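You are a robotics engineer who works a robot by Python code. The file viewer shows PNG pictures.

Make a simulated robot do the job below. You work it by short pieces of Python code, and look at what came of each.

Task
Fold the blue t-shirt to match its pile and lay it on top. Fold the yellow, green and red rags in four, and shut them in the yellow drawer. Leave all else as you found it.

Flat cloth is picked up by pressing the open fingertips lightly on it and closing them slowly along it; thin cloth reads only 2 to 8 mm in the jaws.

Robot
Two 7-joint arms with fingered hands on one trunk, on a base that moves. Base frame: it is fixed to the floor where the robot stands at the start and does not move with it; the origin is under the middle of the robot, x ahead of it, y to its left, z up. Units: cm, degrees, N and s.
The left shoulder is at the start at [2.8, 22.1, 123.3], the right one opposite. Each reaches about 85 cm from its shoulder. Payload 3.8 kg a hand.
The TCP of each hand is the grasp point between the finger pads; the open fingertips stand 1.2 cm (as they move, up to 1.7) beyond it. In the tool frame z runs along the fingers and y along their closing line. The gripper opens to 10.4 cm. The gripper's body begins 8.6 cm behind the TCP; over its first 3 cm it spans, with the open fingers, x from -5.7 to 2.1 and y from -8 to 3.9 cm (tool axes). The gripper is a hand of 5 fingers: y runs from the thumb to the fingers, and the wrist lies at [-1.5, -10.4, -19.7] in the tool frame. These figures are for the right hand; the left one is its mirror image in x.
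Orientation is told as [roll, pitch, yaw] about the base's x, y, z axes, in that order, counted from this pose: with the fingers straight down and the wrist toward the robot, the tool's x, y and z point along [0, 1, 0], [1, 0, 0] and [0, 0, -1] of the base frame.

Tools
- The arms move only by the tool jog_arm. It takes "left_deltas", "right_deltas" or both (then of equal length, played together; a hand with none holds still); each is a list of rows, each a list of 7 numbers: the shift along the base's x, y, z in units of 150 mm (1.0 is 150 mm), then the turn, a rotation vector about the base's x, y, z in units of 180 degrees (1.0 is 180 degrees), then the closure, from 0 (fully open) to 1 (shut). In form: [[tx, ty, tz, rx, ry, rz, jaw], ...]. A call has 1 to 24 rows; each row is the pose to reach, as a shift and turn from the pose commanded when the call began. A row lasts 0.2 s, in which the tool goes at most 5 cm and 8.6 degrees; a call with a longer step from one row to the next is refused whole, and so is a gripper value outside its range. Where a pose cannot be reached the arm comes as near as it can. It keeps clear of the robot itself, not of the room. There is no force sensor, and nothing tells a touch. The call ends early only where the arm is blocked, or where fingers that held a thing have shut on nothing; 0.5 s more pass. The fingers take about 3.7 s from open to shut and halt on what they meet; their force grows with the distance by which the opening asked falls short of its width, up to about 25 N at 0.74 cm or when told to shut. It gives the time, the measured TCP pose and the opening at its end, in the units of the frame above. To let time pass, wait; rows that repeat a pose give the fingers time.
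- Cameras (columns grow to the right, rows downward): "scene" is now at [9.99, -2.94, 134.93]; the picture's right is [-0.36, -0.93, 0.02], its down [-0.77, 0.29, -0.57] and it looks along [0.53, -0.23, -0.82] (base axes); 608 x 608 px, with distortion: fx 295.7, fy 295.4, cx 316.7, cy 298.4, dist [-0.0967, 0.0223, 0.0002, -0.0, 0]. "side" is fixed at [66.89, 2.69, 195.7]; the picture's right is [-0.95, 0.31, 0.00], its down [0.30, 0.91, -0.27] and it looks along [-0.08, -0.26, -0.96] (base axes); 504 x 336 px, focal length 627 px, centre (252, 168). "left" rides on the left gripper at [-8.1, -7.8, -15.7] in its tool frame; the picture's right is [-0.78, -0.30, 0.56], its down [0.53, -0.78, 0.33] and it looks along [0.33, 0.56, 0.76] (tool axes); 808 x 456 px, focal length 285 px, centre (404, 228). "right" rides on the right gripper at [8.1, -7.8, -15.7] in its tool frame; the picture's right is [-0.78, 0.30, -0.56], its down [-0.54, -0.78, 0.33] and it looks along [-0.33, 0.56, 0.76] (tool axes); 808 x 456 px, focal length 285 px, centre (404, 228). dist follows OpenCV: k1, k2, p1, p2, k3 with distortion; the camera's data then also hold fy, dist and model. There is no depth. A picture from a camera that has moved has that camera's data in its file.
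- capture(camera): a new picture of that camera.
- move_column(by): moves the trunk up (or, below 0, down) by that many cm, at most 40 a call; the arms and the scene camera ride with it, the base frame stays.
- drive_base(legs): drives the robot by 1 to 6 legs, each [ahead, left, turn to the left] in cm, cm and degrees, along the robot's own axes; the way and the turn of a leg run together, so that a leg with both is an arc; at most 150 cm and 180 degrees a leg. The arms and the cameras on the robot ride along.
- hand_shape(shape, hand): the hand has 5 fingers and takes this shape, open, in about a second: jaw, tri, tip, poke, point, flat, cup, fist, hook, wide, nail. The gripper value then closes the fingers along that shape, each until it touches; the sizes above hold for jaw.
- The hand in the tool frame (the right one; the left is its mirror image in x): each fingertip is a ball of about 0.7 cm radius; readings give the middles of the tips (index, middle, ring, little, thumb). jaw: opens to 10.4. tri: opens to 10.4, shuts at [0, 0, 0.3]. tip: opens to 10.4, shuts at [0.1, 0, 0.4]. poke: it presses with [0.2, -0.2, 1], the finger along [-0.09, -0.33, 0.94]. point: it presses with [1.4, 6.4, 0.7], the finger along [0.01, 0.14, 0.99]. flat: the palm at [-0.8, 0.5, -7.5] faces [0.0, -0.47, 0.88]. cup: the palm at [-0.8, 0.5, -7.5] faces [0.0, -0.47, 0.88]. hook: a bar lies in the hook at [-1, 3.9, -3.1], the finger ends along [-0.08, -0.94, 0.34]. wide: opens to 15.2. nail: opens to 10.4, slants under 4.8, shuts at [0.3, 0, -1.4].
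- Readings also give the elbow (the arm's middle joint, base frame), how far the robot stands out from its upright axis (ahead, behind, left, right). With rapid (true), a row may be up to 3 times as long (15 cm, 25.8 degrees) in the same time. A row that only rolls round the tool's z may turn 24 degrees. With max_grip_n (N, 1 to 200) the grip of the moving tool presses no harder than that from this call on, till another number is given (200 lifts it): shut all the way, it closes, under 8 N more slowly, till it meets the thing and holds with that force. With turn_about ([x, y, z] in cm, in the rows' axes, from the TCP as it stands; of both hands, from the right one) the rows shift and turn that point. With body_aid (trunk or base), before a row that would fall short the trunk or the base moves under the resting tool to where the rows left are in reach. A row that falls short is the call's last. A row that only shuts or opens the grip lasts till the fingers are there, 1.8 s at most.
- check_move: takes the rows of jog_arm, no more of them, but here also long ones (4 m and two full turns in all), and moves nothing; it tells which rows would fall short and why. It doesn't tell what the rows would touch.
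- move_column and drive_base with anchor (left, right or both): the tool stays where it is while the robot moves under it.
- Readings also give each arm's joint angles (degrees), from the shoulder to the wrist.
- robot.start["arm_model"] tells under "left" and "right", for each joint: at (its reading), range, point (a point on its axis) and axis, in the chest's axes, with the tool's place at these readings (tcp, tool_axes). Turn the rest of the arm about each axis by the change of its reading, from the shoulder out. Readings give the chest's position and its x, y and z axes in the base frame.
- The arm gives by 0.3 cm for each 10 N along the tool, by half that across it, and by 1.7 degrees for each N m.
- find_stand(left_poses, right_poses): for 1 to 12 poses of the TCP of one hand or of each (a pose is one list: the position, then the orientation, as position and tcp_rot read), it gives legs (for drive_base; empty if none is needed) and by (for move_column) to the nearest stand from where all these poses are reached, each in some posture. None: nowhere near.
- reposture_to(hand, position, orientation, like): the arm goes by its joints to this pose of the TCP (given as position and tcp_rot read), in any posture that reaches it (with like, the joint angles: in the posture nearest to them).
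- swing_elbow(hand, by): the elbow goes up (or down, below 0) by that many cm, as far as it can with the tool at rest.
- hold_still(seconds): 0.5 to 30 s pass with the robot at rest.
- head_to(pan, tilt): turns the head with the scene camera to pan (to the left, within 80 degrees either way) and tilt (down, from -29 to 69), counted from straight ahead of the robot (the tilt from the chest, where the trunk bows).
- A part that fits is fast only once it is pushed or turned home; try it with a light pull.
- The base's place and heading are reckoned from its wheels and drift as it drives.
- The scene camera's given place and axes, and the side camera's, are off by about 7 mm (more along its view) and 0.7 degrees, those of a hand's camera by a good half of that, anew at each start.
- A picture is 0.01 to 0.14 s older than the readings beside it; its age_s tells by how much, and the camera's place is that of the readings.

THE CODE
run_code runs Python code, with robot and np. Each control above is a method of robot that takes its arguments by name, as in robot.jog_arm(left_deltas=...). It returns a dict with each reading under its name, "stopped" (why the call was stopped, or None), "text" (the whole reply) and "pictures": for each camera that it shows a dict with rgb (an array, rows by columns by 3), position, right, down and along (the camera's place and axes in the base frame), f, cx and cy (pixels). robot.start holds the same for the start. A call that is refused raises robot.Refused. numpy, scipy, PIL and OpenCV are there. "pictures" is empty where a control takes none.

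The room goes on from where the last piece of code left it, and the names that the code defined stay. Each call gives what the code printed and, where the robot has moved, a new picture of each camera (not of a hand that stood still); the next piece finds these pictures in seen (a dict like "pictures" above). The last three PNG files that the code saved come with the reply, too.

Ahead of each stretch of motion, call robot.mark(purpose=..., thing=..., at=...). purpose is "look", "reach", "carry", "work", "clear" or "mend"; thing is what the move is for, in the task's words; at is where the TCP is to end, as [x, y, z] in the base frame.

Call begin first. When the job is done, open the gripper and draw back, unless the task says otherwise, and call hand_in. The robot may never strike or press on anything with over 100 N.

Request:
begin()

```text
The code runs in /workdir/runs/start0.
t: 0.0
left_position: [50.54, 8.11, 93.5]
left_tcp_rot: [-0.3, 0.2, -0.1]
left_width: 10.36
left_shape: jaw
left_fingertips: [[-0.61, 5.79, 0.36], [1.09, 5.87, 0.37], [2.79, 5.98, 0.04], [4.31, 5.68, -1.93], [0.0, -5.88, 0.2]]
left_joint angles: [33.9, 22.0, -38.7, 109.8, 13.0, -90.4, 42.4]
left_elbow: [18.8, 31.39, 100.5]
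right_position: [45.91, -36.55, 96.84]
right_tcp_rot: [-0.2, 0.1, 0.0]
right_width: 10.36
right_shape: jaw
right_fingertips: [[0.58, 5.85, 0.38], [-1.16, 5.89, 0.41], [-2.78, 5.93, -0.01], [-4.27, 5.73, -1.84], [0.01, -5.94, 0.24]]
right_joint angles: [-15.1, 96.4, 4.0, 118.4, 62.8, -44.1, 43.5]
right_elbow: [6.7, -51.1, 125.61]
trunk travel left (down, up): [-30.6, 15.0]
robot x, y, heading: [-0.05, -0.56, -0.2]
stands out: [58.0, 32.0, 39.0, 58.0]
chest position: [-1.19, -0.01, 123.49]
chest axes: [[0.9981, 0.0, -0.0612], [0.0, 1.0, 0.0001], [0.0612, -0.0001, 0.9981]]
head pan, tilt: [-21.4, 51.8]
at 0 s; pictures: scene, right, left, side
```

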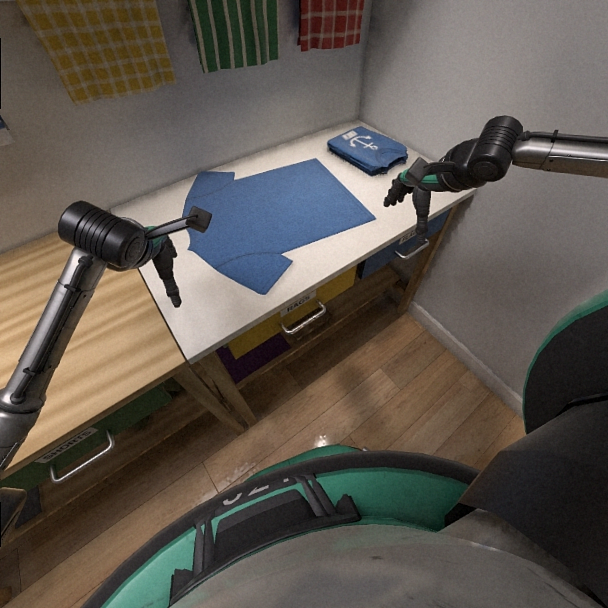

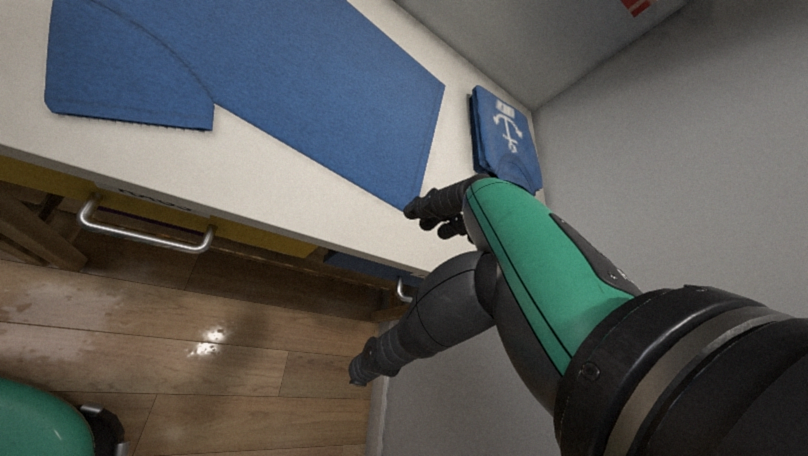

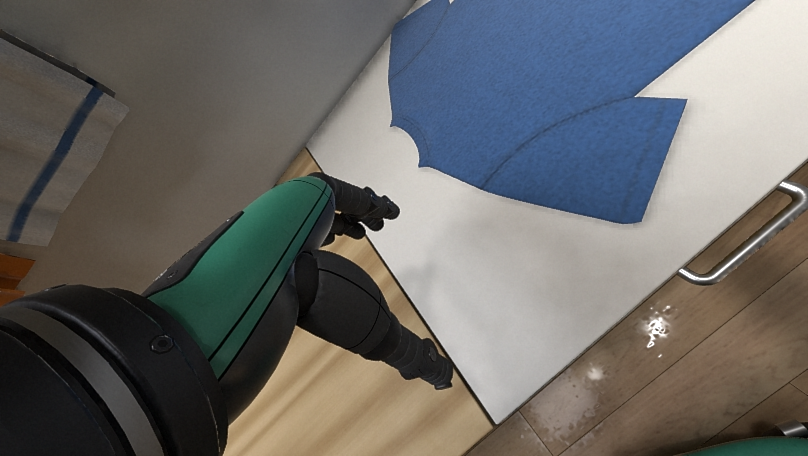

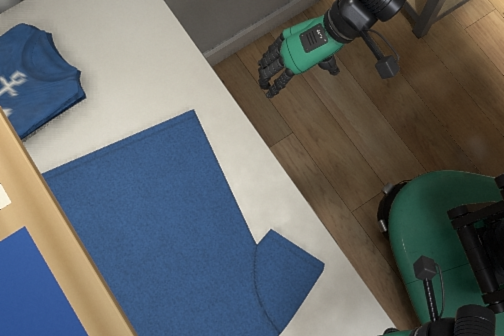

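```python
import numpy as np, cv2
from PIL import Image
S=robot.start
print(S.keys())
for k,v in S['pictures'].items():
    print(k,{a:(b if a!='rgb' else b.shape) for a,b in v.items()})
print(S['arm_model'])
print(S['text'])
def save(img,name,scale=2,box=None):
    im=img
    if box: im=im[box[1]:box[3],box[0]:box[2]]
    im=cv2.resize(np.ascontiguousarray(im),None,fx=scale,fy=scale,interpolation=cv2.INTER_CUBIC)
    Image.fromarray(im).save(name)
P=S['pictures']
save(P['scene']['rgb'],'a.png',3,(130,0,500,400))
save(P['side']['rgb'],'b.png',2.5)
save(P['right']['rgb'],'c.png',6,(430,60,580,220))
```

```text
dict_keys(['stopped', 'text', 't', 'left_position', 'left_tcp_rot', 'left_width', 'left_shape', 'left_fingertips', 'left_joint angles', 'left_elbow', 'right_position', 'right_tcp_rot', 'right_width', 'right_shape', 'right_fingertips', 'right_joint angles', 'right_elbow', 'trunk travel left (down, up)', 'robot x, y, heading', 'stands out', 'chest position', 'chest axes', 'head pan, tilt', 'pictures', 'arm_model'])
scene {'position': array([  9.99,  -2.94, 134.93]), 'right': array([-0.3638, -0.9312,  0.0222]), 'down': array([-0.7686,  0.2866, -0.5719]), 'along': array([ 0.5262, -0.2251, -0.82  ]), 'f': 295.7, 'cx': 316.7, 'cy': 298.4, 'fy': 295.4, 'dist': array([-0.0967,  0.0223,  0.0002, -0.    ,  0.    ]), 'model': 'radial', 'age_s': 0.045, 'rgb': (608, 608, 3)}
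right {'position': array([ 38.23, -28.3 , 112.57]), 'right': array([ 0.2969, -0.7747,  0.5582]), 'down': array([-0.778 , -0.5353, -0.329 ]), 'along': array([ 0.5537, -0.3365, -0.7616]), 'f': 285.1, 'cx': 404.0, 'cy': 228.0, 'age_s': 0.043, 'rgb': (456, 808, 3)}
left {'position': array([ 4.273e+01, -1.000e-02,  1.093e+02]), 'right': array([-0.3   , -0.7784, -0.5515]), 'down': array([-0.7769,  0.5347, -0.3322]), 'along': array([ 0.5535,  0.3289, -0.7651]), 'f': 285.1, 'cx': 404.0, 'cy': 228.0, 'age_s': 0.014, 'rgb': (456, 808, 3)}
side {'position': array([ 66.89,   2.69, 195.7 ]), 'right': array([-0.9494,  0.314 ,  0.    ]), 'down': array([ 0.3024,  0.9142, -0.2698]), 'along': array([-0.0847, -0.2561, -0.9629]), 'f': 627.0, 'cx': 252.0, 'cy': 168.0, 'age_s': 0.079, 'rgb': (336, 504, 3)}
{'left': {'at': [33.95, 22.04, -38.75, 109.77, 13.03, -90.4, 42.45], 'range': [[-66.0, 170.0], [-23.0, 147.0], [-147.0, 147.0], [2.0, 144.0], [-164.0, 164.0], [-115.0, 115.0], [-172.0, 172.0]], 'point': [[3.98, 15.22, 0.02], [3.98, 22.12, 0.02], [8.51, 25.41, -6.71], [21.4, 31.36, -21.72], [29.46, 24.76, -18.51], [41.89, 9.76, -7.65], [45.45, 9.73, -11.85]], 'axis': [[0.0, -1.0, 0.0001], [0.8295, 0.0, 0.5586], [-0.5177, -0.3752, 0.7689], [-0.3557, -0.7229, -0.5923], [-0.5571, 0.6729, -0.4867], [-0.5157, -0.7397, -0.4323], [-0.647, 0.0054, 0.7625]], 'slides': [False, False, False, False, False, False, False], 'tcp': [53.46, 8.13, -26.73], 'tool_axes': [[0.0014, 1.0, -0.0059], [0.9983, -0.0011, 0.0578], [0.0578, -0.006, -0.9983]]}, 'right': {'at': [-15.12, 96.43, 4.01, 118.36, 62.82, -44.12, 43.51], 'range': [[-66.0, 170.0], [-23.0, 147.0], [-147.0, 147.0], [2.0, 144.0], [-164.0, 164.0], [-115.0, 115.0], [-172.0, 172.0]], 'point': [[3.98, -15.2, 0.03], [3.98, -22.1, 0.03], [4.23, -30.81, 0.97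], [7.73, -51.1, 2.61], [18.1, -48.64, 0.3], [37.05, -37.96, -4.63], [40.61, -37.97, -8.82]], 'axis': [[0.0, -1.0, 0.0001], [-0.9655, 0.0, 0.2606], [0.0292, -0.9937, 0.1082], [0.1908, 0.1118, 0.9752], [0.8495, 0.479, -0.2211], [0.5247, -0.7235, 0.4486], [0.6481, -0.0022, -0.7616]], 'slides': [False, False, False, False, False, False, False], 'tcp': [48.64, -36.52, -23.7], 'tool_axes': [[-0.0005, 1.0, -0.0034], [0.9982, 0.0007, 0.0593], [0.0593, -0.0033, -0.9982]]}}
t: 0.0
left_position: [50.54, 8.11, 93.5]
left_tcp_rot: [-0.3, 0.2, -0.1]
left_width: 10.36
left_shape: jaw
left_fingertips: [[-0.61, 5.79, 0.36], [1.09, 5.87, 0.37], [2.79, 5.98, 0.04], [4.31, 5.68, -1.93], [0.0, -5.88, 0.2]]
left_joint angles: [33.9, 22.0, -38.7, 109.8, 13.0, -90.4, 42.4]
left_elbow: [18.8, 31.39, 100.5]
right_position: [45.91, -36.55, 96.84]
right_tcp_rot: [-0.2, 0.1, 0.0]
right_width: 10.36
right_shape: jaw
right_fingertips: [[0.58, 5.85, 0.38], [-1.16, 5.89, 0.41], [-2.78, 5.93, -0.01], [-4.27, 5.73, -1.84], [0.01, -5.94, 0.24]]
right_joint angles: [-15.1, 96.4, 4.0, 118.4, 62.8, -44.1, 43.5]
right_elbow: [6.7, -51.1, 125.61]
trunk travel left (down, up): [-30.6, 15.0]
robot x, y, heading: [-0.05, -0.56, -0.2]
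stands out: [58.0, 32.0, 39.0, 58.0]
chest position: [-1.19, -0.01, 123.49]
chest axes: [[0.9981, 0.0, -0.0612], [0.0, 1.0, 0.0001], [0.0612, -0.0001, 0.9981]]
head pan, tilt: [-21.4, 51.8]
at 0 s; pictures: a.png, b.png, c.png
```

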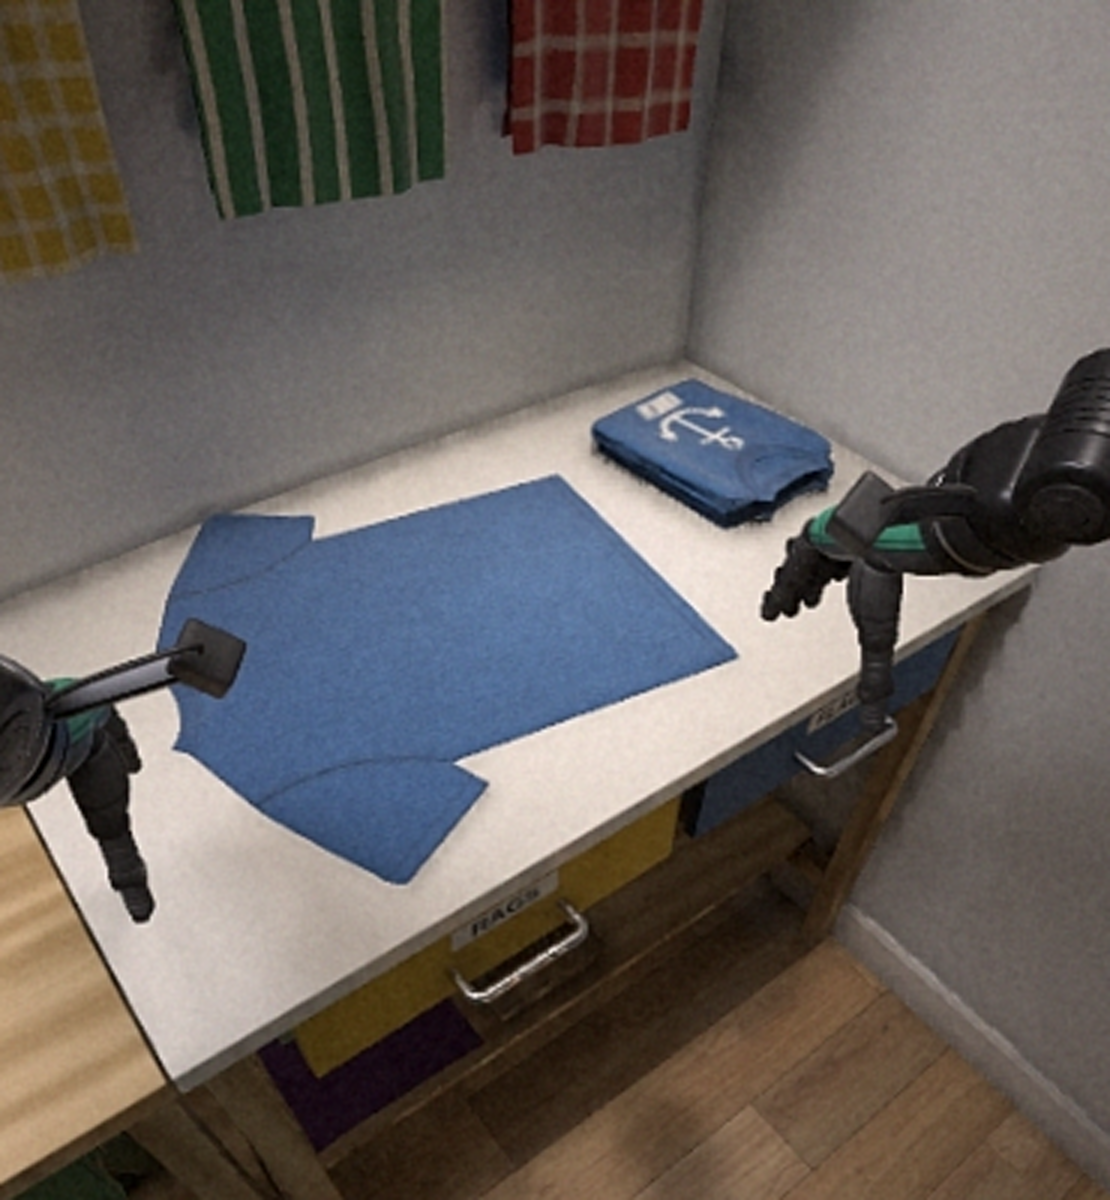

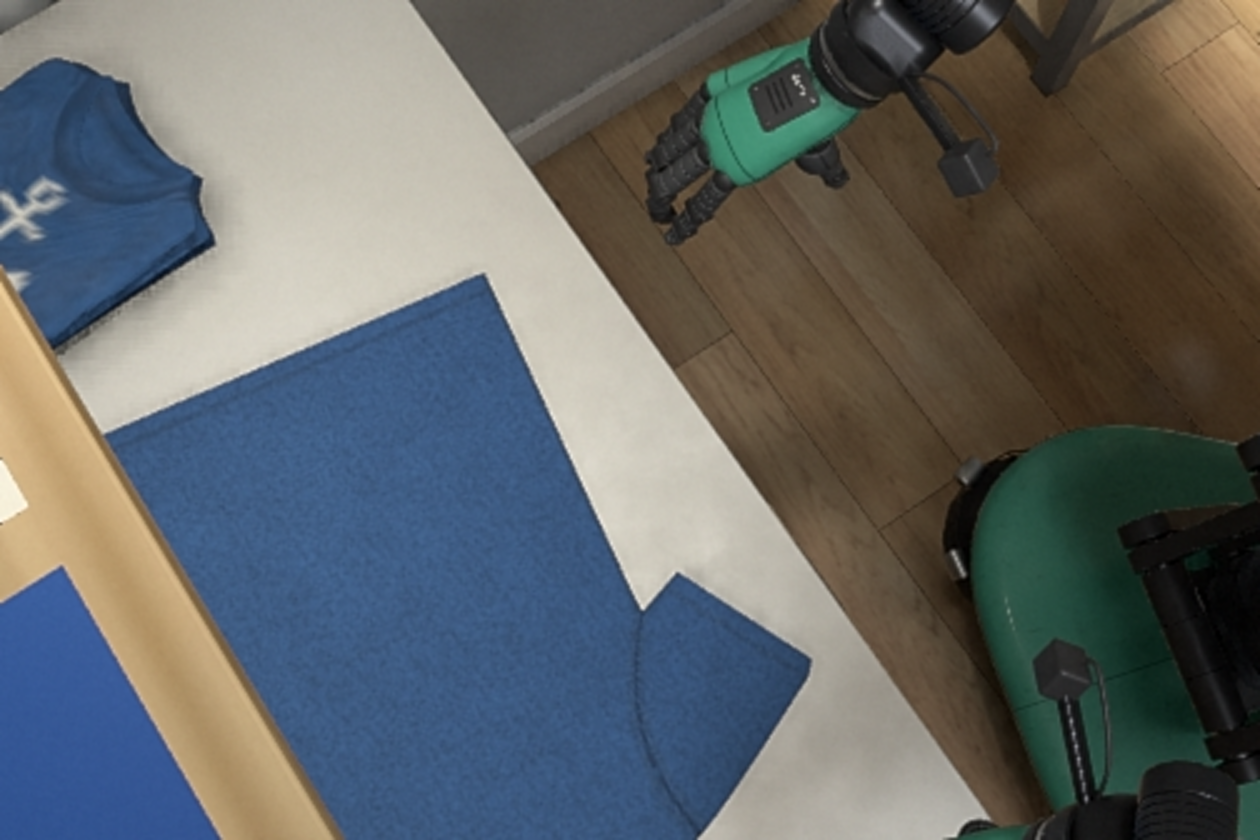

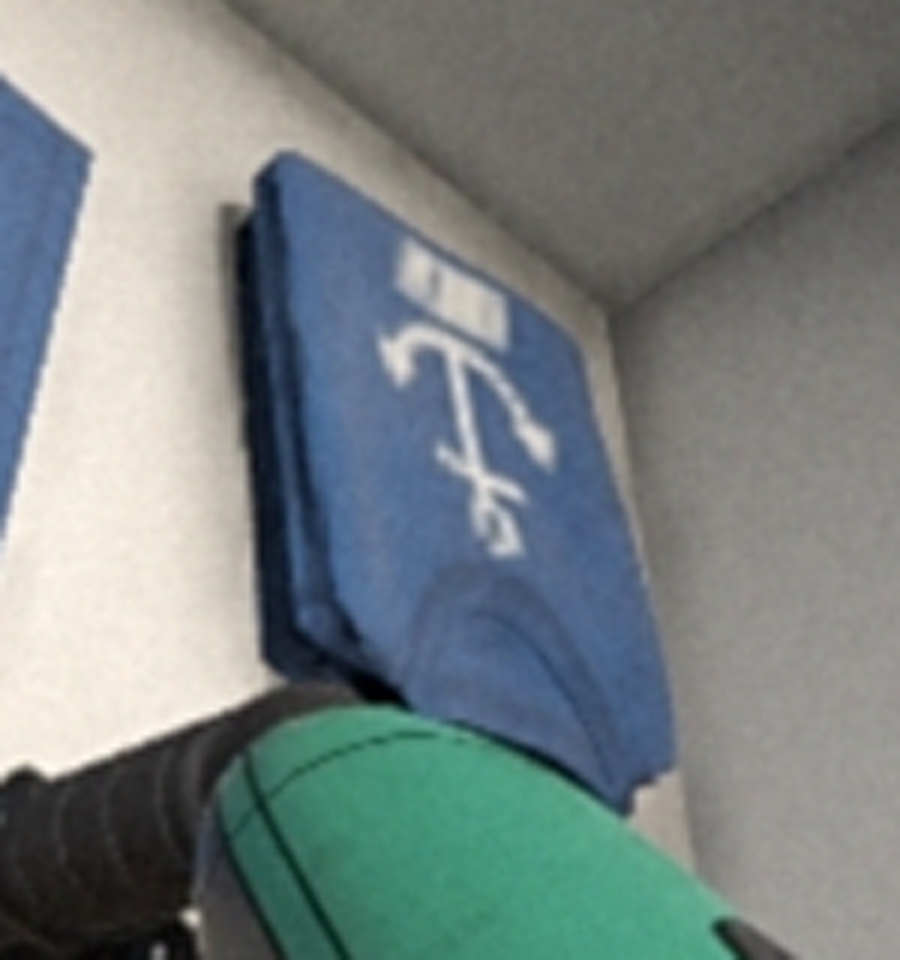

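```python
def ray(c,u,v):
    x=(u-c['cx'])/c['f']; y=(v-c['cy'])/c.get('fy',c['f'])
    if 'dist' in c and c['dist'] is not None:
        K=np.array([[c['f'],0,c['cx']],[0,c.get('fy',c['f']),c['cy']],[0,0,1.]])
        p=cv2.undistortPointsIter(np.array([[[u,v]]],float),K,np.array(c['dist'],float),None,None,(3,50,1e-9))[0,0]
        x,y=p
    d=np.array(c['along'])+x*np.array(c['right'])+y*np.array(c['down'])
    return np.array(c['position'],float),d/np.linalg.norm(d)
def onz(c,u,v,z):
    o,d=ray(c,u,v); return o+d*(z-o[2])/d[2]
def onplane(c,u,v,p0,n):
    o,d=ray(c,u,v); n=np.array(n,float); return o+d*((np.array(p0)-o)@n)/(d@n)
def proj(c,p):
    q=np.array(p,float)-np.array(c['position'])
    z=q@np.array(c['along']); x=q@np.array(c['right'])/z; y=q@np.array(c['down'])/z
    if 'dist' in c and c['dist'] is not None:
        k1,k2,p1,p2,k3=c['dist']; r2=x*x+y*y; s=1+k1*r2+k2*r2**2+k3*r2**3
        x,y=x*s+2*p1*x*y+p2*(r2+2*x*x), y*s+p1*(r2+2*y*y)+2*p2*x*y
    return np.stack([c['cx']+c['f']*x,c['cy']+c.get('fy',c['f'])*y],-1)
def tri(*obs):
    A=np.zeros((3,3));b=np.zeros(3);R=[]
    for c,u,v in obs:
        o,d=ray(c,u,v);M=np.eye(3)-np.outer(d,d);A+=M;b+=M@o;R.append((o,M))
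    p=np.linalg.solve(A,b)
    return p.round(2),[round(float(np.linalg.norm(M@(p-o))),2) for o,M in R]
np.set_printoptions(precision=2,suppress=True,linewidth=160)
sc,sd,L,R=P['scene'],P['side'],P['left'],P['right']
print('hem near',tri((sc,130+738/3,657/3),(sd,485/2.5,273/2.5),(R,414,212)))
print('hem far',tri((sc,130+557/3,475/3),(R,445,85)))
print('armpit near',tri((sc,130+455/3,762/3),(sd,642/2.5,611/2.5),(R,215,104),(L,636,96)))
print('cuff low near',tri((sc,130+489/3,784/3),(sd,678/2.5,572/2.5),(R,213,130),(L,687,99)))
print('cuff top near',tri((sc,130+405/3,884/3),(sd,812/2.5,660/2.5),(R,48,112),(L,641,223)))
print('collar near',tri((sc,130+174/3,749/3),(L,419,167)))
print('table corner',tri((sc,130+180/3,1080/3),(L,496,425)))
print('table corner far right',tri((sc,130+686/3,361/3),(R,430+612/6,60+315/6)))
print('handle l',tri((sc,130+475/3,1000/3),(L,700,282),(R,82,222)))
```

```text
hem near (array([ 63.8 , -42.56,  81.64]), [0.36, 0.12, 0.33])
hem far (array([102.54, -40.02,  79.01]), [0.09, 0.09])
armpit near (array([ 60.68, -14.56,  80.54]), [0.05, 0.8, 0.46, 0.39])
cuff low near (array([ 57.34, -16.42,  80.78]), [0.2, 0.81, 0.54, 0.4])
cuff top near (array([50.14, -7.28, 80.36]), [0.07, 0.88, 0.43, 0.5])
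collar near (array([74.21,  7.92, 77.14]), [0.22, 0.22])
table corner (array([40.65, 11.45, 79.06]), [0.07, 0.07])
table corner far right (array([125.81, -68.94,  79.37]), [0.28, 0.28])
handle l (array([ 45.51, -10.79,  68.23]), [0.34, 0.29, 0.24])
at 0 s; pictures: none, as the robot has not moved
```

```python
def ortho(c,z=80,xr=(30,135),yr=(-90,40),s=8,grid=True):
    xs=np.arange(xr[1],xr[0],-1/s); ys=np.arange(yr[1],yr[0],-1/s)
    X,Y=np.meshgrid(xs,ys,indexing='ij')
    pts=np.stack([X,Y,np.full_like(X,z)],-1).reshape(-1,3)
    uv=proj(c,pts).reshape(X.shape+(2,)).astype(np.float32)
    zz=((pts-c['position'])@c['along']).reshape(X.shape)
    uv[zz<1]=-10
    im=cv2.remap(np.ascontiguousarray(c['rgb']),uv[...,0],uv[...,1],cv2.INTER_CUBIC)
    if grid:
        for x in range(int(np.ceil(xr[0]/10))*10,int(xr[1])+1,10):
            r=int((xr[1]-x)*s); cv2.line(im,(0,r),(12,r),(255,0,0),1); cv2.putText(im,str(x),(12,r+4),0,0.4,(255,0,0),1)
            for y in range(int(np.ceil(yr[0]/10))*10,int(yr[1])+1,10):
                cv2.drawMarker(im,(int((yr[1]-y)*s),r),(255,0,0),cv2.MARKER_CROSS,6,1)
        for y in range(int(np.ceil(yr[0]/10))*10,int(yr[1])+1,10):
            cc=int((yr[1]-y)*s); cv2.putText(im,str(y),(cc-10,12),0,0.4,(255,0,0),1)
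    return im
Image.fromarray(ortho(sc)).save('a.png')
Image.fromarray(ortho(sd)).save('b.png')
robot.mark(purpose='look',thing='rags on the wall rail',at=[45.9,-36.5,96.8])
r=robot.head_to(pan=-15,tilt=15)
H1=r['pictures']['scene'] if 'scene' in r['pictures'] else robot.capture(camera='scene')['pictures']['scene']
save(H1['rgb'],'c.png',2)
print({a:b for a,b in H1.items() if a!='rgb'})
```

```text
{'position': array([ 12.66,  -2.65, 140.8 ]), 'right': array([-0.26, -0.97,  0.02]), 'down': array([-0.31,  0.07, -0.95]), 'along': array([ 0.91, -0.25, -0.32]), 'f': 295.7, 'cx': 316.7, 'cy': 298.4, 'fy': 295.4, 'dist': array([-0.1 ,  0.02,  0.  , -0.  ,  0.  ]), 'model': 'radial', 'age_s': 0.045}
at 1 s; pictures: scene, side, a.png, b.png, c.png
```

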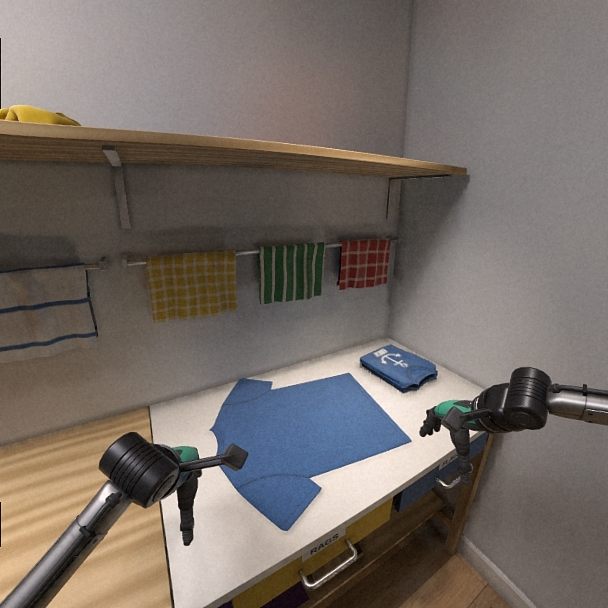

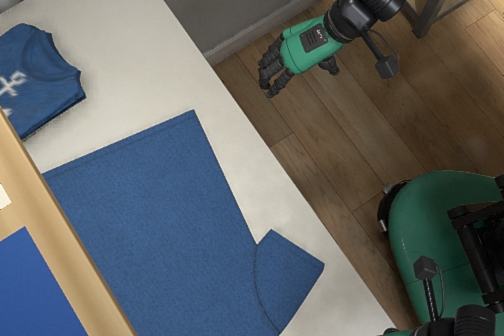

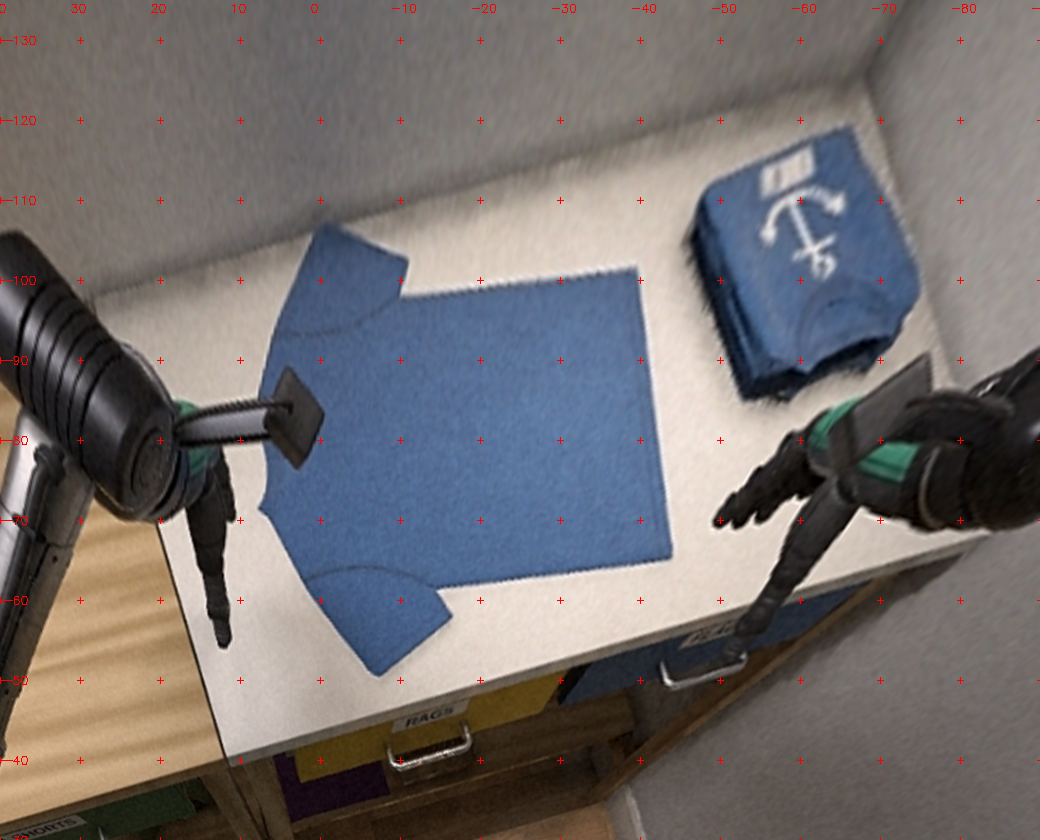

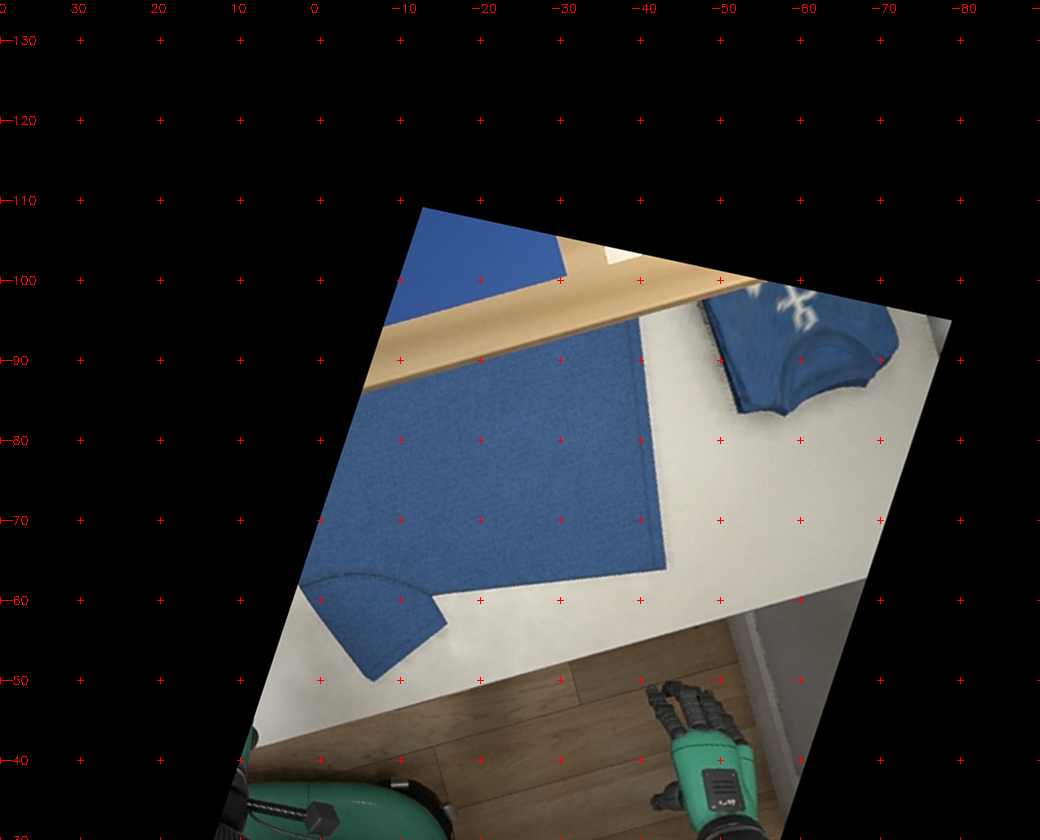

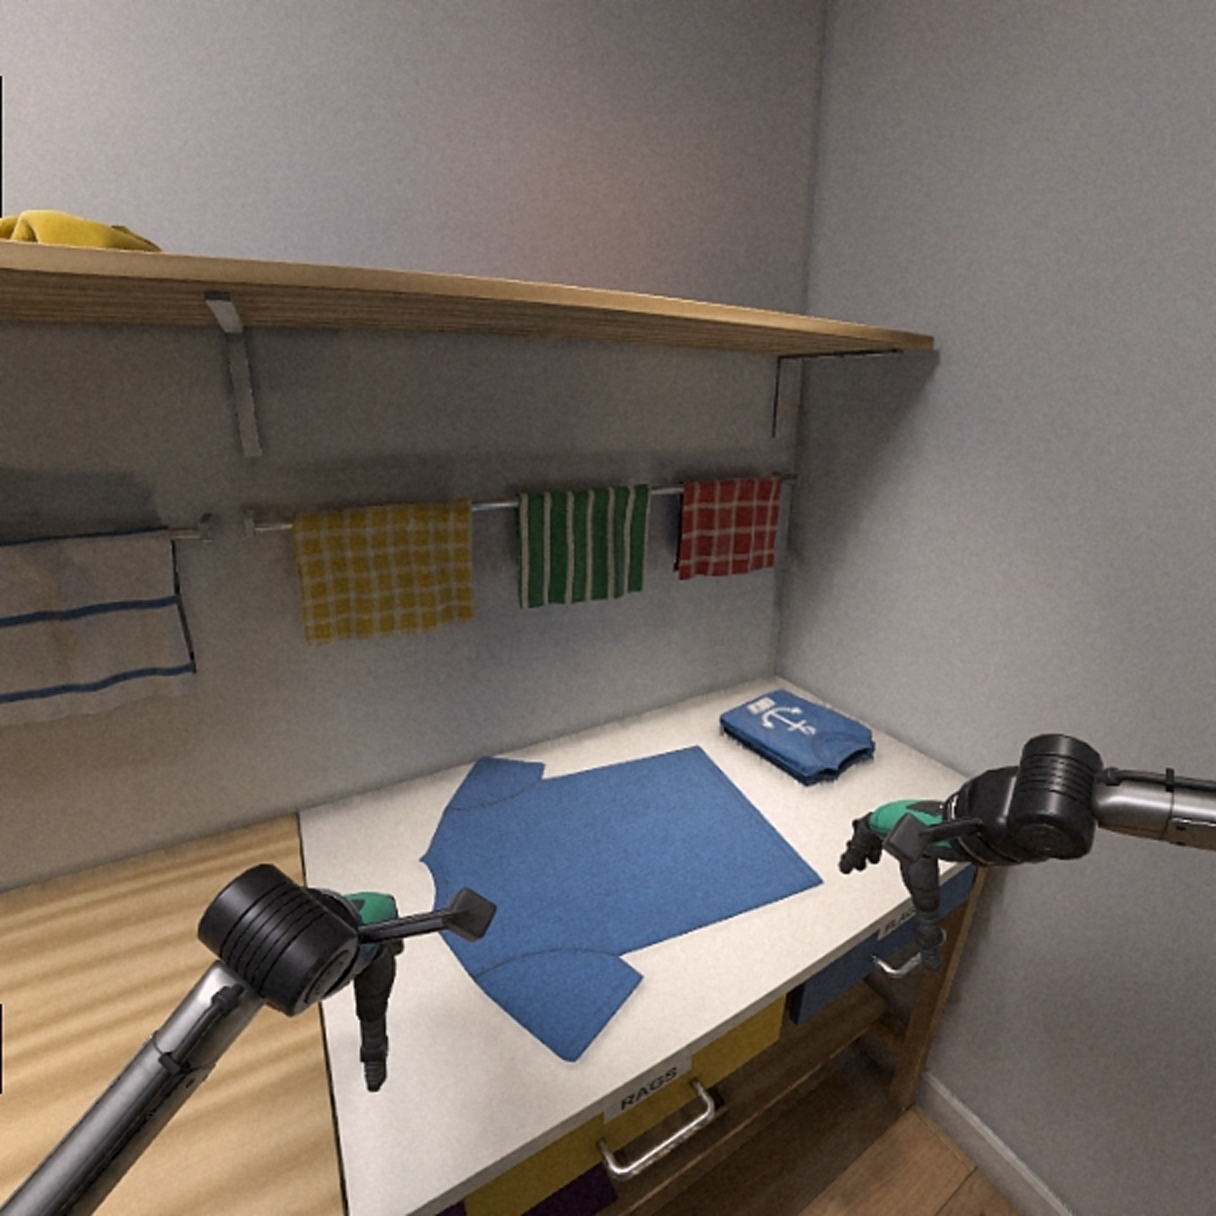

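```python
th=np.radians(15.8); U=np.array([np.cos(th),np.sin(th),0]); V=np.array([-np.sin(th),np.cos(th),0]); Z=np.array([0,0,1.])
O=np.array([40.6,11.4,0])
def T(u,v,z): return O+u*U+v*V+z*Z
def toT(p): q=np.array(p,float)-O; return np.array([q@U,q@V,q[2]])
for n,(u,v) in dict(backleft=(299,813),backright=(779,678)).items(): print(n,toT(onz(H1,u/2,v/2,80)))
for n,(u,v) in dict(yTL=(293,515),yTR=(471,499),yBL=(308,643),yBR=(473,617),gTL=(520,492),gTR=(650,484),gBL=(522,608),gBR=(642,590),rTL=(684,482),rTR=(781,477),rBL=(679,579),rBR=(773,569)).items():
    print(n,toT(onplane(H1,u/2,v/2,T(54,0,0),U)))
print('tri yBL',tri((H1,308/2,643/2),(sc,75,102)), 'gBL',tri((H1,522/2,608/2),(sc,204,73)),'rBL',tri((H1,679/2,579/2),(sc,301,51),(R,636,17)))
print('shelf',toT(onplane(H1,932/2,342/2,T(0,-100,0),V)))
for z in (0,10,20,30): print('base front',z,onz(sd,378,220,z),onz(sd,390,215,z),onz(sd,445,171,z))
print('robot in T',toT([0,0,0]))
print('handle',toT([45.5,-10.8,68.2]), toT(tri((sc,130+585/3,935/3),(L,803,190),(R,203,249))[0]))
print('leg foot',toT(onz(sc,247,432,0)),toT(onz(sc,403,313,0)))
save(H1['rgb'],'a.png',5,(120,225,405,335))
save(sc['rgb'],'b.png',4,(150,200,480,450))
for u in (45,50,55,58):
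    print(u,robot.find_stand(left_poses=[list(T(u,-25,81))+[0,0,15.8]],right_poses=[list(T(u,-65,81))+[0,0,15.8]]))
```

```text
backleft [58.13  0.57 80.  ]
backright [ 57.45 -99.18  80.  ]
yTL [ 54.    -5.99 126.8 ]
yTR [ 54.   -29.41 126.95]
yBL [ 54.    -5.28 109.18]
yBR [ 54.   -28.48 108.9 ]
gTL [ 54.   -36.93 127.44]
gTR [ 54.   -60.03 127.3 ]
gBL [ 54.   -36.44 109.02]
gBR [ 54.   -58.89 108.63]
rTL [ 54.   -67.08 127.27]
rTR [ 54.   -90.41 127.11]
rBL [ 54.   -66.85 109.54]
rBR [ 54.   -90.44 108.37]
tri yBL (array([ 86.36,  18.77, 112.15]), [0.03, 0.03]) gBL (array([ 99.42,  -8.57, 110.09]), [0.18, 0.18]) rBL (array([ 91.71, -37.64, 113.  ]), [6.24, 6.04, 12.24])
shelf [  31.46 -100.    151.72]
base front 0 [ 17.15 -20.58   0.  ] [ 12.95 -20.89   0.  ] [ -9.32 -28.78   0.  ]
base front 10 [ 19.69 -19.4   10.  ] [ 15.7  -19.69  10.  ] [ -5.43 -27.18  10.  ]
base front 20 [ 22.24 -18.21  20.  ] [ 18.46 -18.48  20.  ] [ -1.53 -25.57  20.  ]
base front 30 [ 24.78 -17.02  30.  ] [ 21.22 -17.28  30.  ] [  2.36 -23.96  30.  ]
robot in T [-42.17   0.09   0.  ]
handle [ -1.33 -22.7   68.2 ] [ -1.26 -34.5   68.33]
leg foot [1.81 1.66 0.  ] [  4.21 -96.85   0.  ]
45 {'stopped': None, 'text': 'legs: [[30.0, -22.5, 0.0], [0.0, 0.0, 15.0]]\nby: -20.0', 'legs': [[30.0, -22.5, 0.0], [0.0, 0.0, 15.0]], 'by': -20.0, 'pictures': {}}
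50 {'stopped': None, 'text': 'legs: [[30.0, -37.5, 0.0], [0.0, 0.0, 15.0]]\nby: -30.0', 'legs': [[30.0, -37.5, 0.0], [0.0, 0.0, 15.0]], 'by': -30.0, 'pictures': {}}
55 {'stopped': None, 'text': 'legs: [[30.0, -37.5, 0.0], [0.0, 0.0, 15.0]]\nby: -30.0', 'legs': [[30.0, -37.5, 0.0], [0.0, 0.0, 15.0]], 'by': -30.0, 'pictures': {}}
58 {'stopped': None, 'text': 'legs: [[30.0, -37.5, 0.0], [0.0, 0.0, 15.0]]\nby: -30.0', 'legs': [[30.0, -37.5, 0.0], [0.0, 0.0, 15.0]], 'by': -30.0, 'pictures': {}}
at 1 s; pictures: scene, side, a.png, b.png
```

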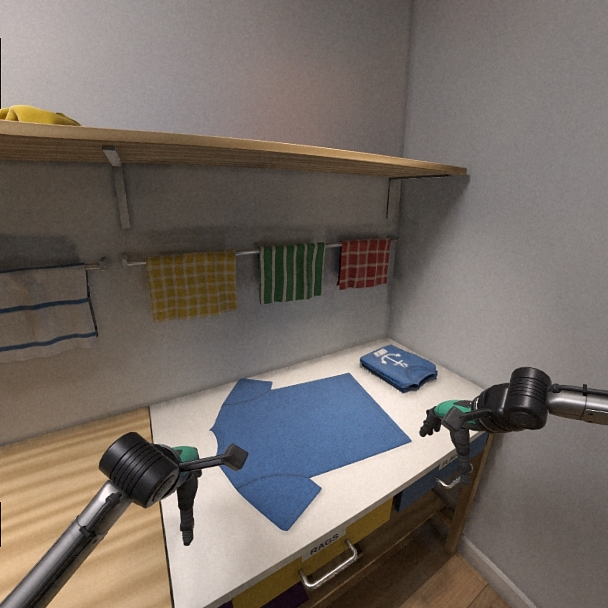

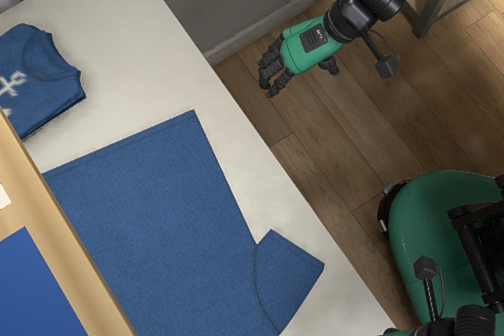

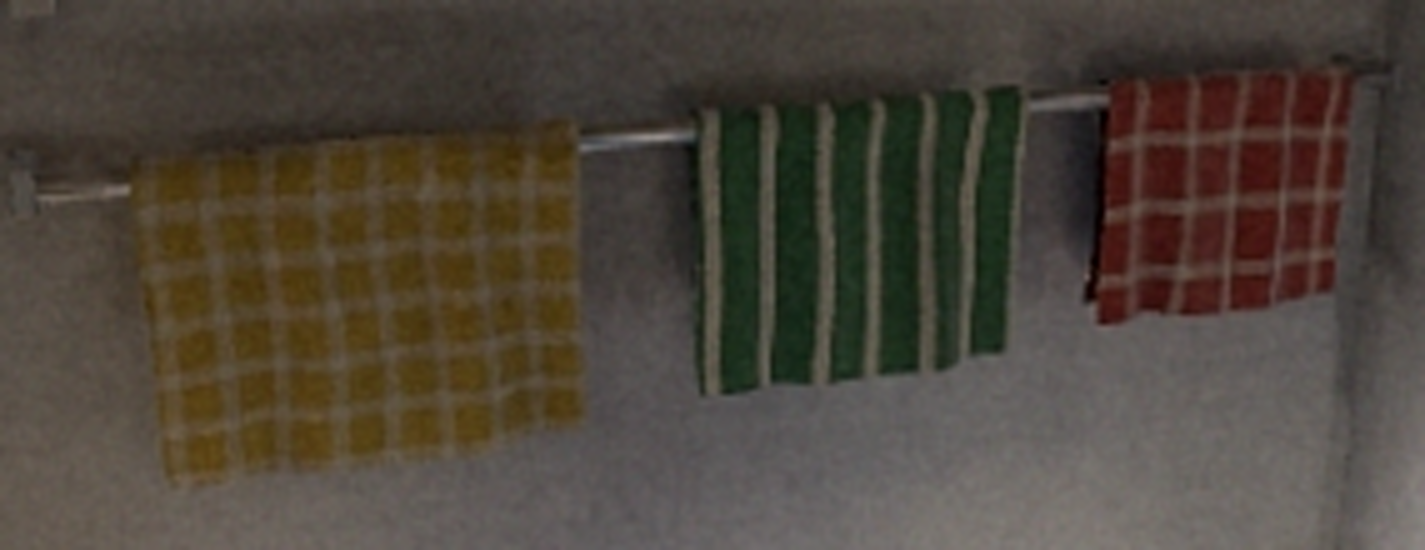

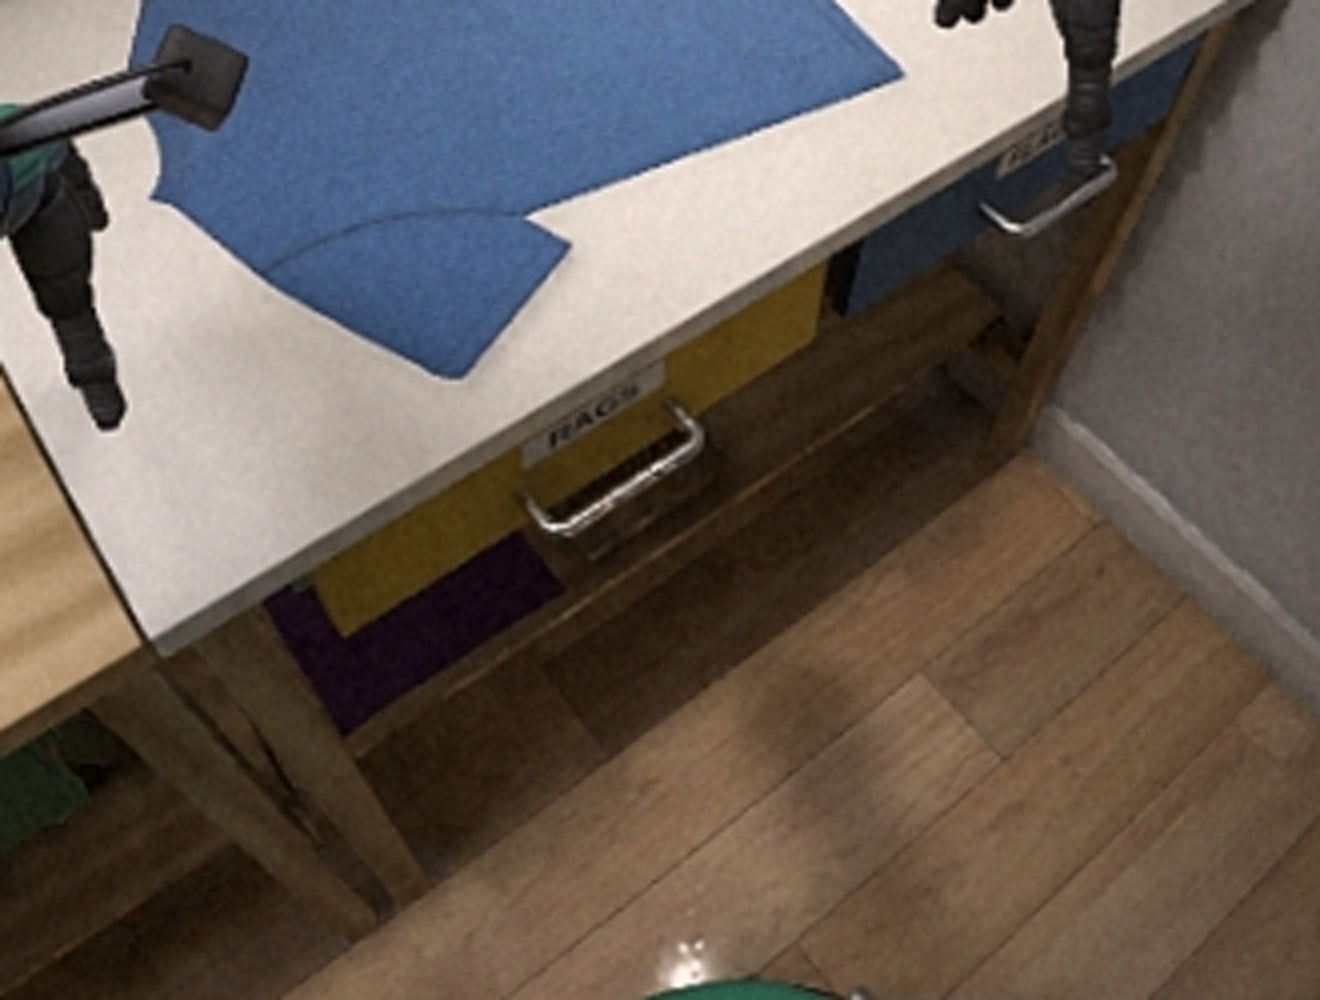

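```python
save(R['rgb'],'a.png',4,(0,330,220,456))
save(sd['rgb'],'b.png',5,(360,150,504,336))
save(sc['rgb'],'c.png',4,(200,410,420,520))
print('lowshelf edge',[toT(onplane(sc,150+500/4,200+660/4,T(u,0,0),U)) for u in (2,5,10)])
print('drawer bottom',[toT(onplane(sc,150+345/4,200+637/4,T(u,0,0),U)) for u in (2,3,4)],[toT(onplane(sc,150+815/4,200+340/4,T(u,0,0),U)) for u in (2,3,4)])
for z in (10,20,30,40): print(z,onz(sc,330,445,z),onz(L,780,437,z),onz(R,95,430,z),onz(R,0,378,z))
for u in (30,35,40,42,44):
    print(u,robot.find_stand(left_poses=[list(T(u,5,81))+[0,0,15.8]],right_poses=[list(T(u,-35,81))+[0,0,15.8]])['text'])
```

```text
lowshelf edge [array([  2.  , -18.16,  46.4 ]), array([  5.  , -19.23,  38.88]), array([ 10.  , -21.03,  26.36])]
drawer bottom [array([ 2.  , -8.42, 64.32]), array([ 3.  , -8.5 , 62.32]), array([ 4.  , -8.59, 60.32])] [array([  2.  , -48.14,  64.87]), array([  3.  , -49.34,  62.89]), array([  4.  , -50.55,  60.91])]
10 [ 23.38 -16.72  10.  ] [ 19.18 -17.5   10.  ] [ 17.76 -20.36  10.  ] [21.8   0.21 10.  ]
20 [ 22.3  -15.61  20.  ] [ 21.55 -15.74  20.  ] [ 19.75 -21.13  20.  ] [23.41 -2.57 20.  ]
30 [ 21.23 -14.51  30.  ] [ 23.92 -13.97  30.  ] [ 21.75 -21.91  30.  ] [25.01 -5.35 30.  ]
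40 [ 20.16 -13.41  40.  ] [ 26.3  -12.21  40.  ] [ 23.74 -22.68  40.  ] [26.61 -8.13 40.  ]
30 legs: [[7.5, 0.0, 0.0]]
by: -30.0
35 legs: [[15.0, -7.5, 0.0]]
by: -30.0
40 legs: [[15.0, -7.5, 0.0], [0.0, 0.0, 15.0]]
by: -20.0
42 legs: [[15.0, -7.5, 0.0], [0.0, 0.0, 15.0]]
by: -30.0
44 legs: [[22.5, -15.0, 0.0], [0.0, 0.0, 15.0]]
by: -20.0
at 1 s; pictures: scene, side, a.png, b.png, c.png
```

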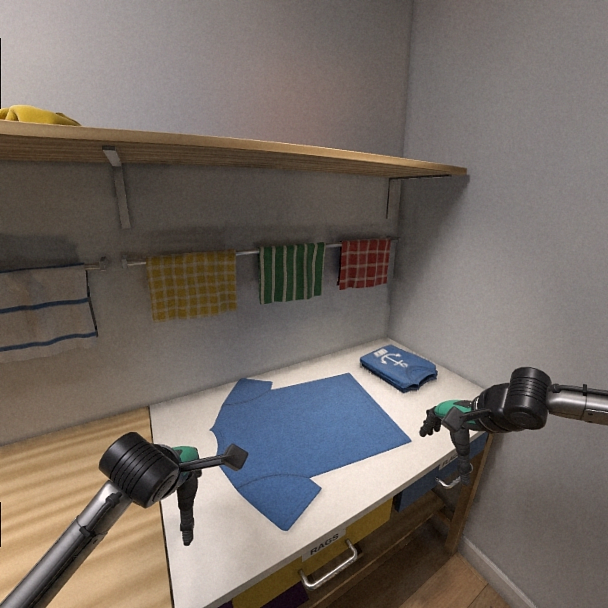

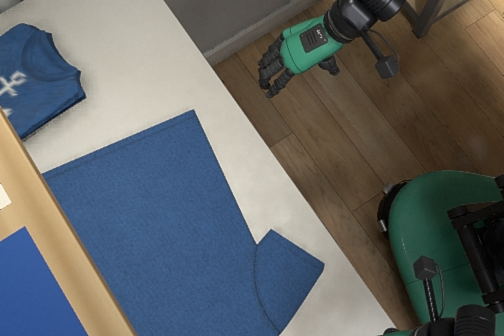

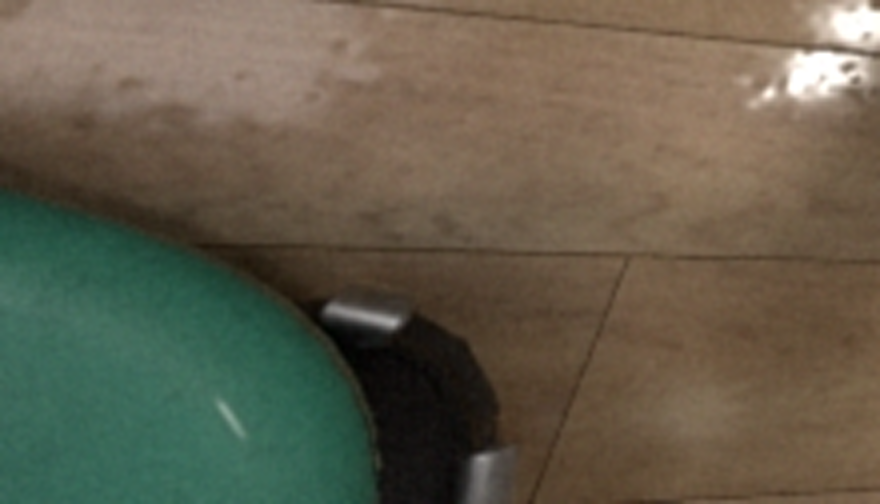

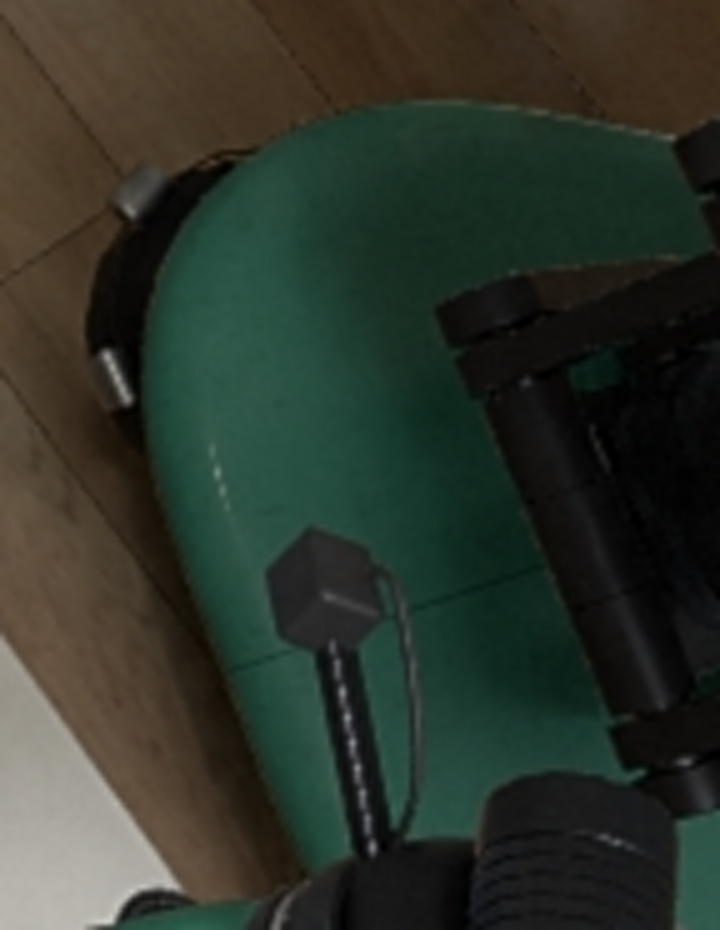

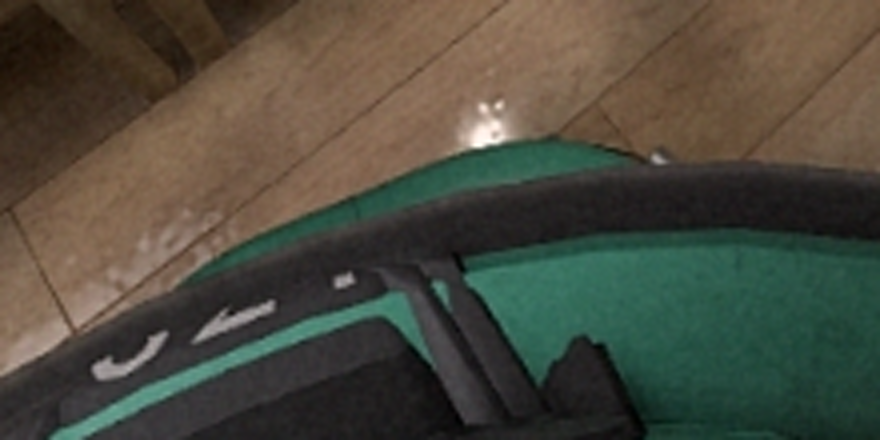

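```python
p0=np.array(S['right_position'])
for x in (60,66,70,74,78,82,86,90):
    d=(np.array([x,-25,81])-p0)/15
    print(x,robot.check_move(right_deltas=[list(d)+[0,0,0,0]])['text'])
    print('   ',robot.find_stand(right_poses=[[x,-25,81,0,0,0]])['text'].replace('\n',' '))
```

```text
60 right hand would fall short: row 1 (row 1: joint 1, 2 at its end (1 is at the shoulder); short by 5.0 cm and 0.0 degrees; another posture of the arm reaches the last pose; with body_aid the robot looks for a place from which the rows are in reach)
right fingertips at the last pose, as now bent (base frame): [[65.8, -24.4, 80.7], [65.9, -26.1, 80.6], [65.9, -27.8, 81.0], [65.7, -29.3, 82.9], [54.1, -25.0, 80.8]]
    legs: [] by: -10.0
66 right hand would fall short: row 1 (row 1: joint 1, 2 at its end (1 is at the shoulder); short by 8.9 cm and 0.0 degrees; another posture of the arm reaches the last pose; with body_aid the robot looks for a place from which the rows are in reach)
right fingertips at the last pose, as now bent (base frame): [[71.8, -24.4, 80.7], [71.9, -26.1, 80.6], [71.9, -27.8, 81.0], [71.7, -29.3, 82.9], [60.1, -25.0, 80.8]]
    legs: [] by: -20.0
70 right hand would fall short: row 1 (row 1: joint 1, 2 at its end (1 is at the shoulder); short by 11.8 cm and 0.0 degrees; another posture of the arm reaches the last pose; with body_aid the robot looks for a place from which the rows are in reach)
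right fingertips at the last pose, as now bent (base frame): [[75.8, -24.4, 80.7], [75.9, -26.1, 80.6], [75.9, -27.8, 81.0], [75.7, -29.3, 82.9], [64.1, -25.0, 80.8]]
    legs: [] by: -20.0
74 right hand would fall short: row 1 (row 1: joint 1, 2 at its end (1 is at the shoulder); short by 14.9 cm and 0.0 degrees; the last pose is in reach with the trunk moved by -15.0 cm; with body_aid the robot looks for a place from which the rows are in reach)
right fingertips at the last pose, as now bent (base frame): [[79.8, -24.4, 80.7], [79.9, -26.1, 80.6], [79.9, -27.8, 81.0], [79.7, -29.3, 82.9], [68.1, -25.0, 80.8]]
    legs: [[7.5, 0.0, 0.0]] by: -20.0
78 right hand would fall short: row 1 (row 1: joint 1, 2 at its end (1 is at the shoulder); short by 18.1 cm and 0.0 degrees; the last pose is in reach with the trunk moved by -20.0 cm; with body_aid the robot looks for a place from which the rows are in reach)
right fingertips at the last pose, as now bent (base frame): [[83.8, -24.4, 80.7], [83.9, -26.1, 80.6], [83.9, -27.8, 81.0], [83.7, -29.3, 82.9], [72.1, -25.0, 80.8]]
    legs: [[15.0, -7.5, 0.0]] by: -10.0
82 right hand would fall short: row 1 (row 1: joint 1, 2 at its end (1 is at the shoulder); short by 21.4 cm and 0.0 degrees; the last pose is in reach with the trunk moved by -20.0 cm; with body_aid the robot looks for a place from which the rows are in reach)
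right fingertips at the last pose, as now bent (base frame): [[87.8, -24.4, 80.7], [87.9, -26.1, 80.6], [87.9, -27.8, 81.0], [87.7, -29.3, 82.9], [76.1, -25.0, 80.8]]
    legs: [[15.0, -7.5, 0.0]] by: -20.0
86 right hand would fall short: row 1 (row 1: joint 1, 2 at its end (1 is at the shoulder); short by 24.8 cm and 0.0 degrees; the last pose is in reach with the trunk moved by -30.0 cm; with body_aid the robot looks for a place from which the rows are in reach)
right fingertips at the last pose, as now bent (base frame): [[91.8, -24.4, 80.7], [91.9, -26.1, 80.6], [91.9, -27.8, 81.0], [91.7, -29.3, 82.9], [80.1, -25.0, 80.8]]
    legs: [[15.0, -7.5, 0.0]] by: -30.0
90 right hand would fall short: row 1 (row 1: joint 1, 2 at its end (1 is at the shoulder); short by 28.3 cm and 0.0 degrees; no clear posture reaches the last pose from here; it does with the base 10.0 cm ahead and 0.0 to the left and the trunk moved by -30.0; with body_aid the robot looks for a place from which the rows are in reach)
right fingertips at the last pose, as now bent (base frame): [[95.8, -24.4, 80.7], [95.9, -26.1, 80.6], [95.9, -27.8, 81.0], [95.7, -29.3, 82.9], [84.1, -25.0, 80.8]]
    legs: [[22.5, -15.0, 0.0]] by: -20.0
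at 1 s; pictures: scene, side
```

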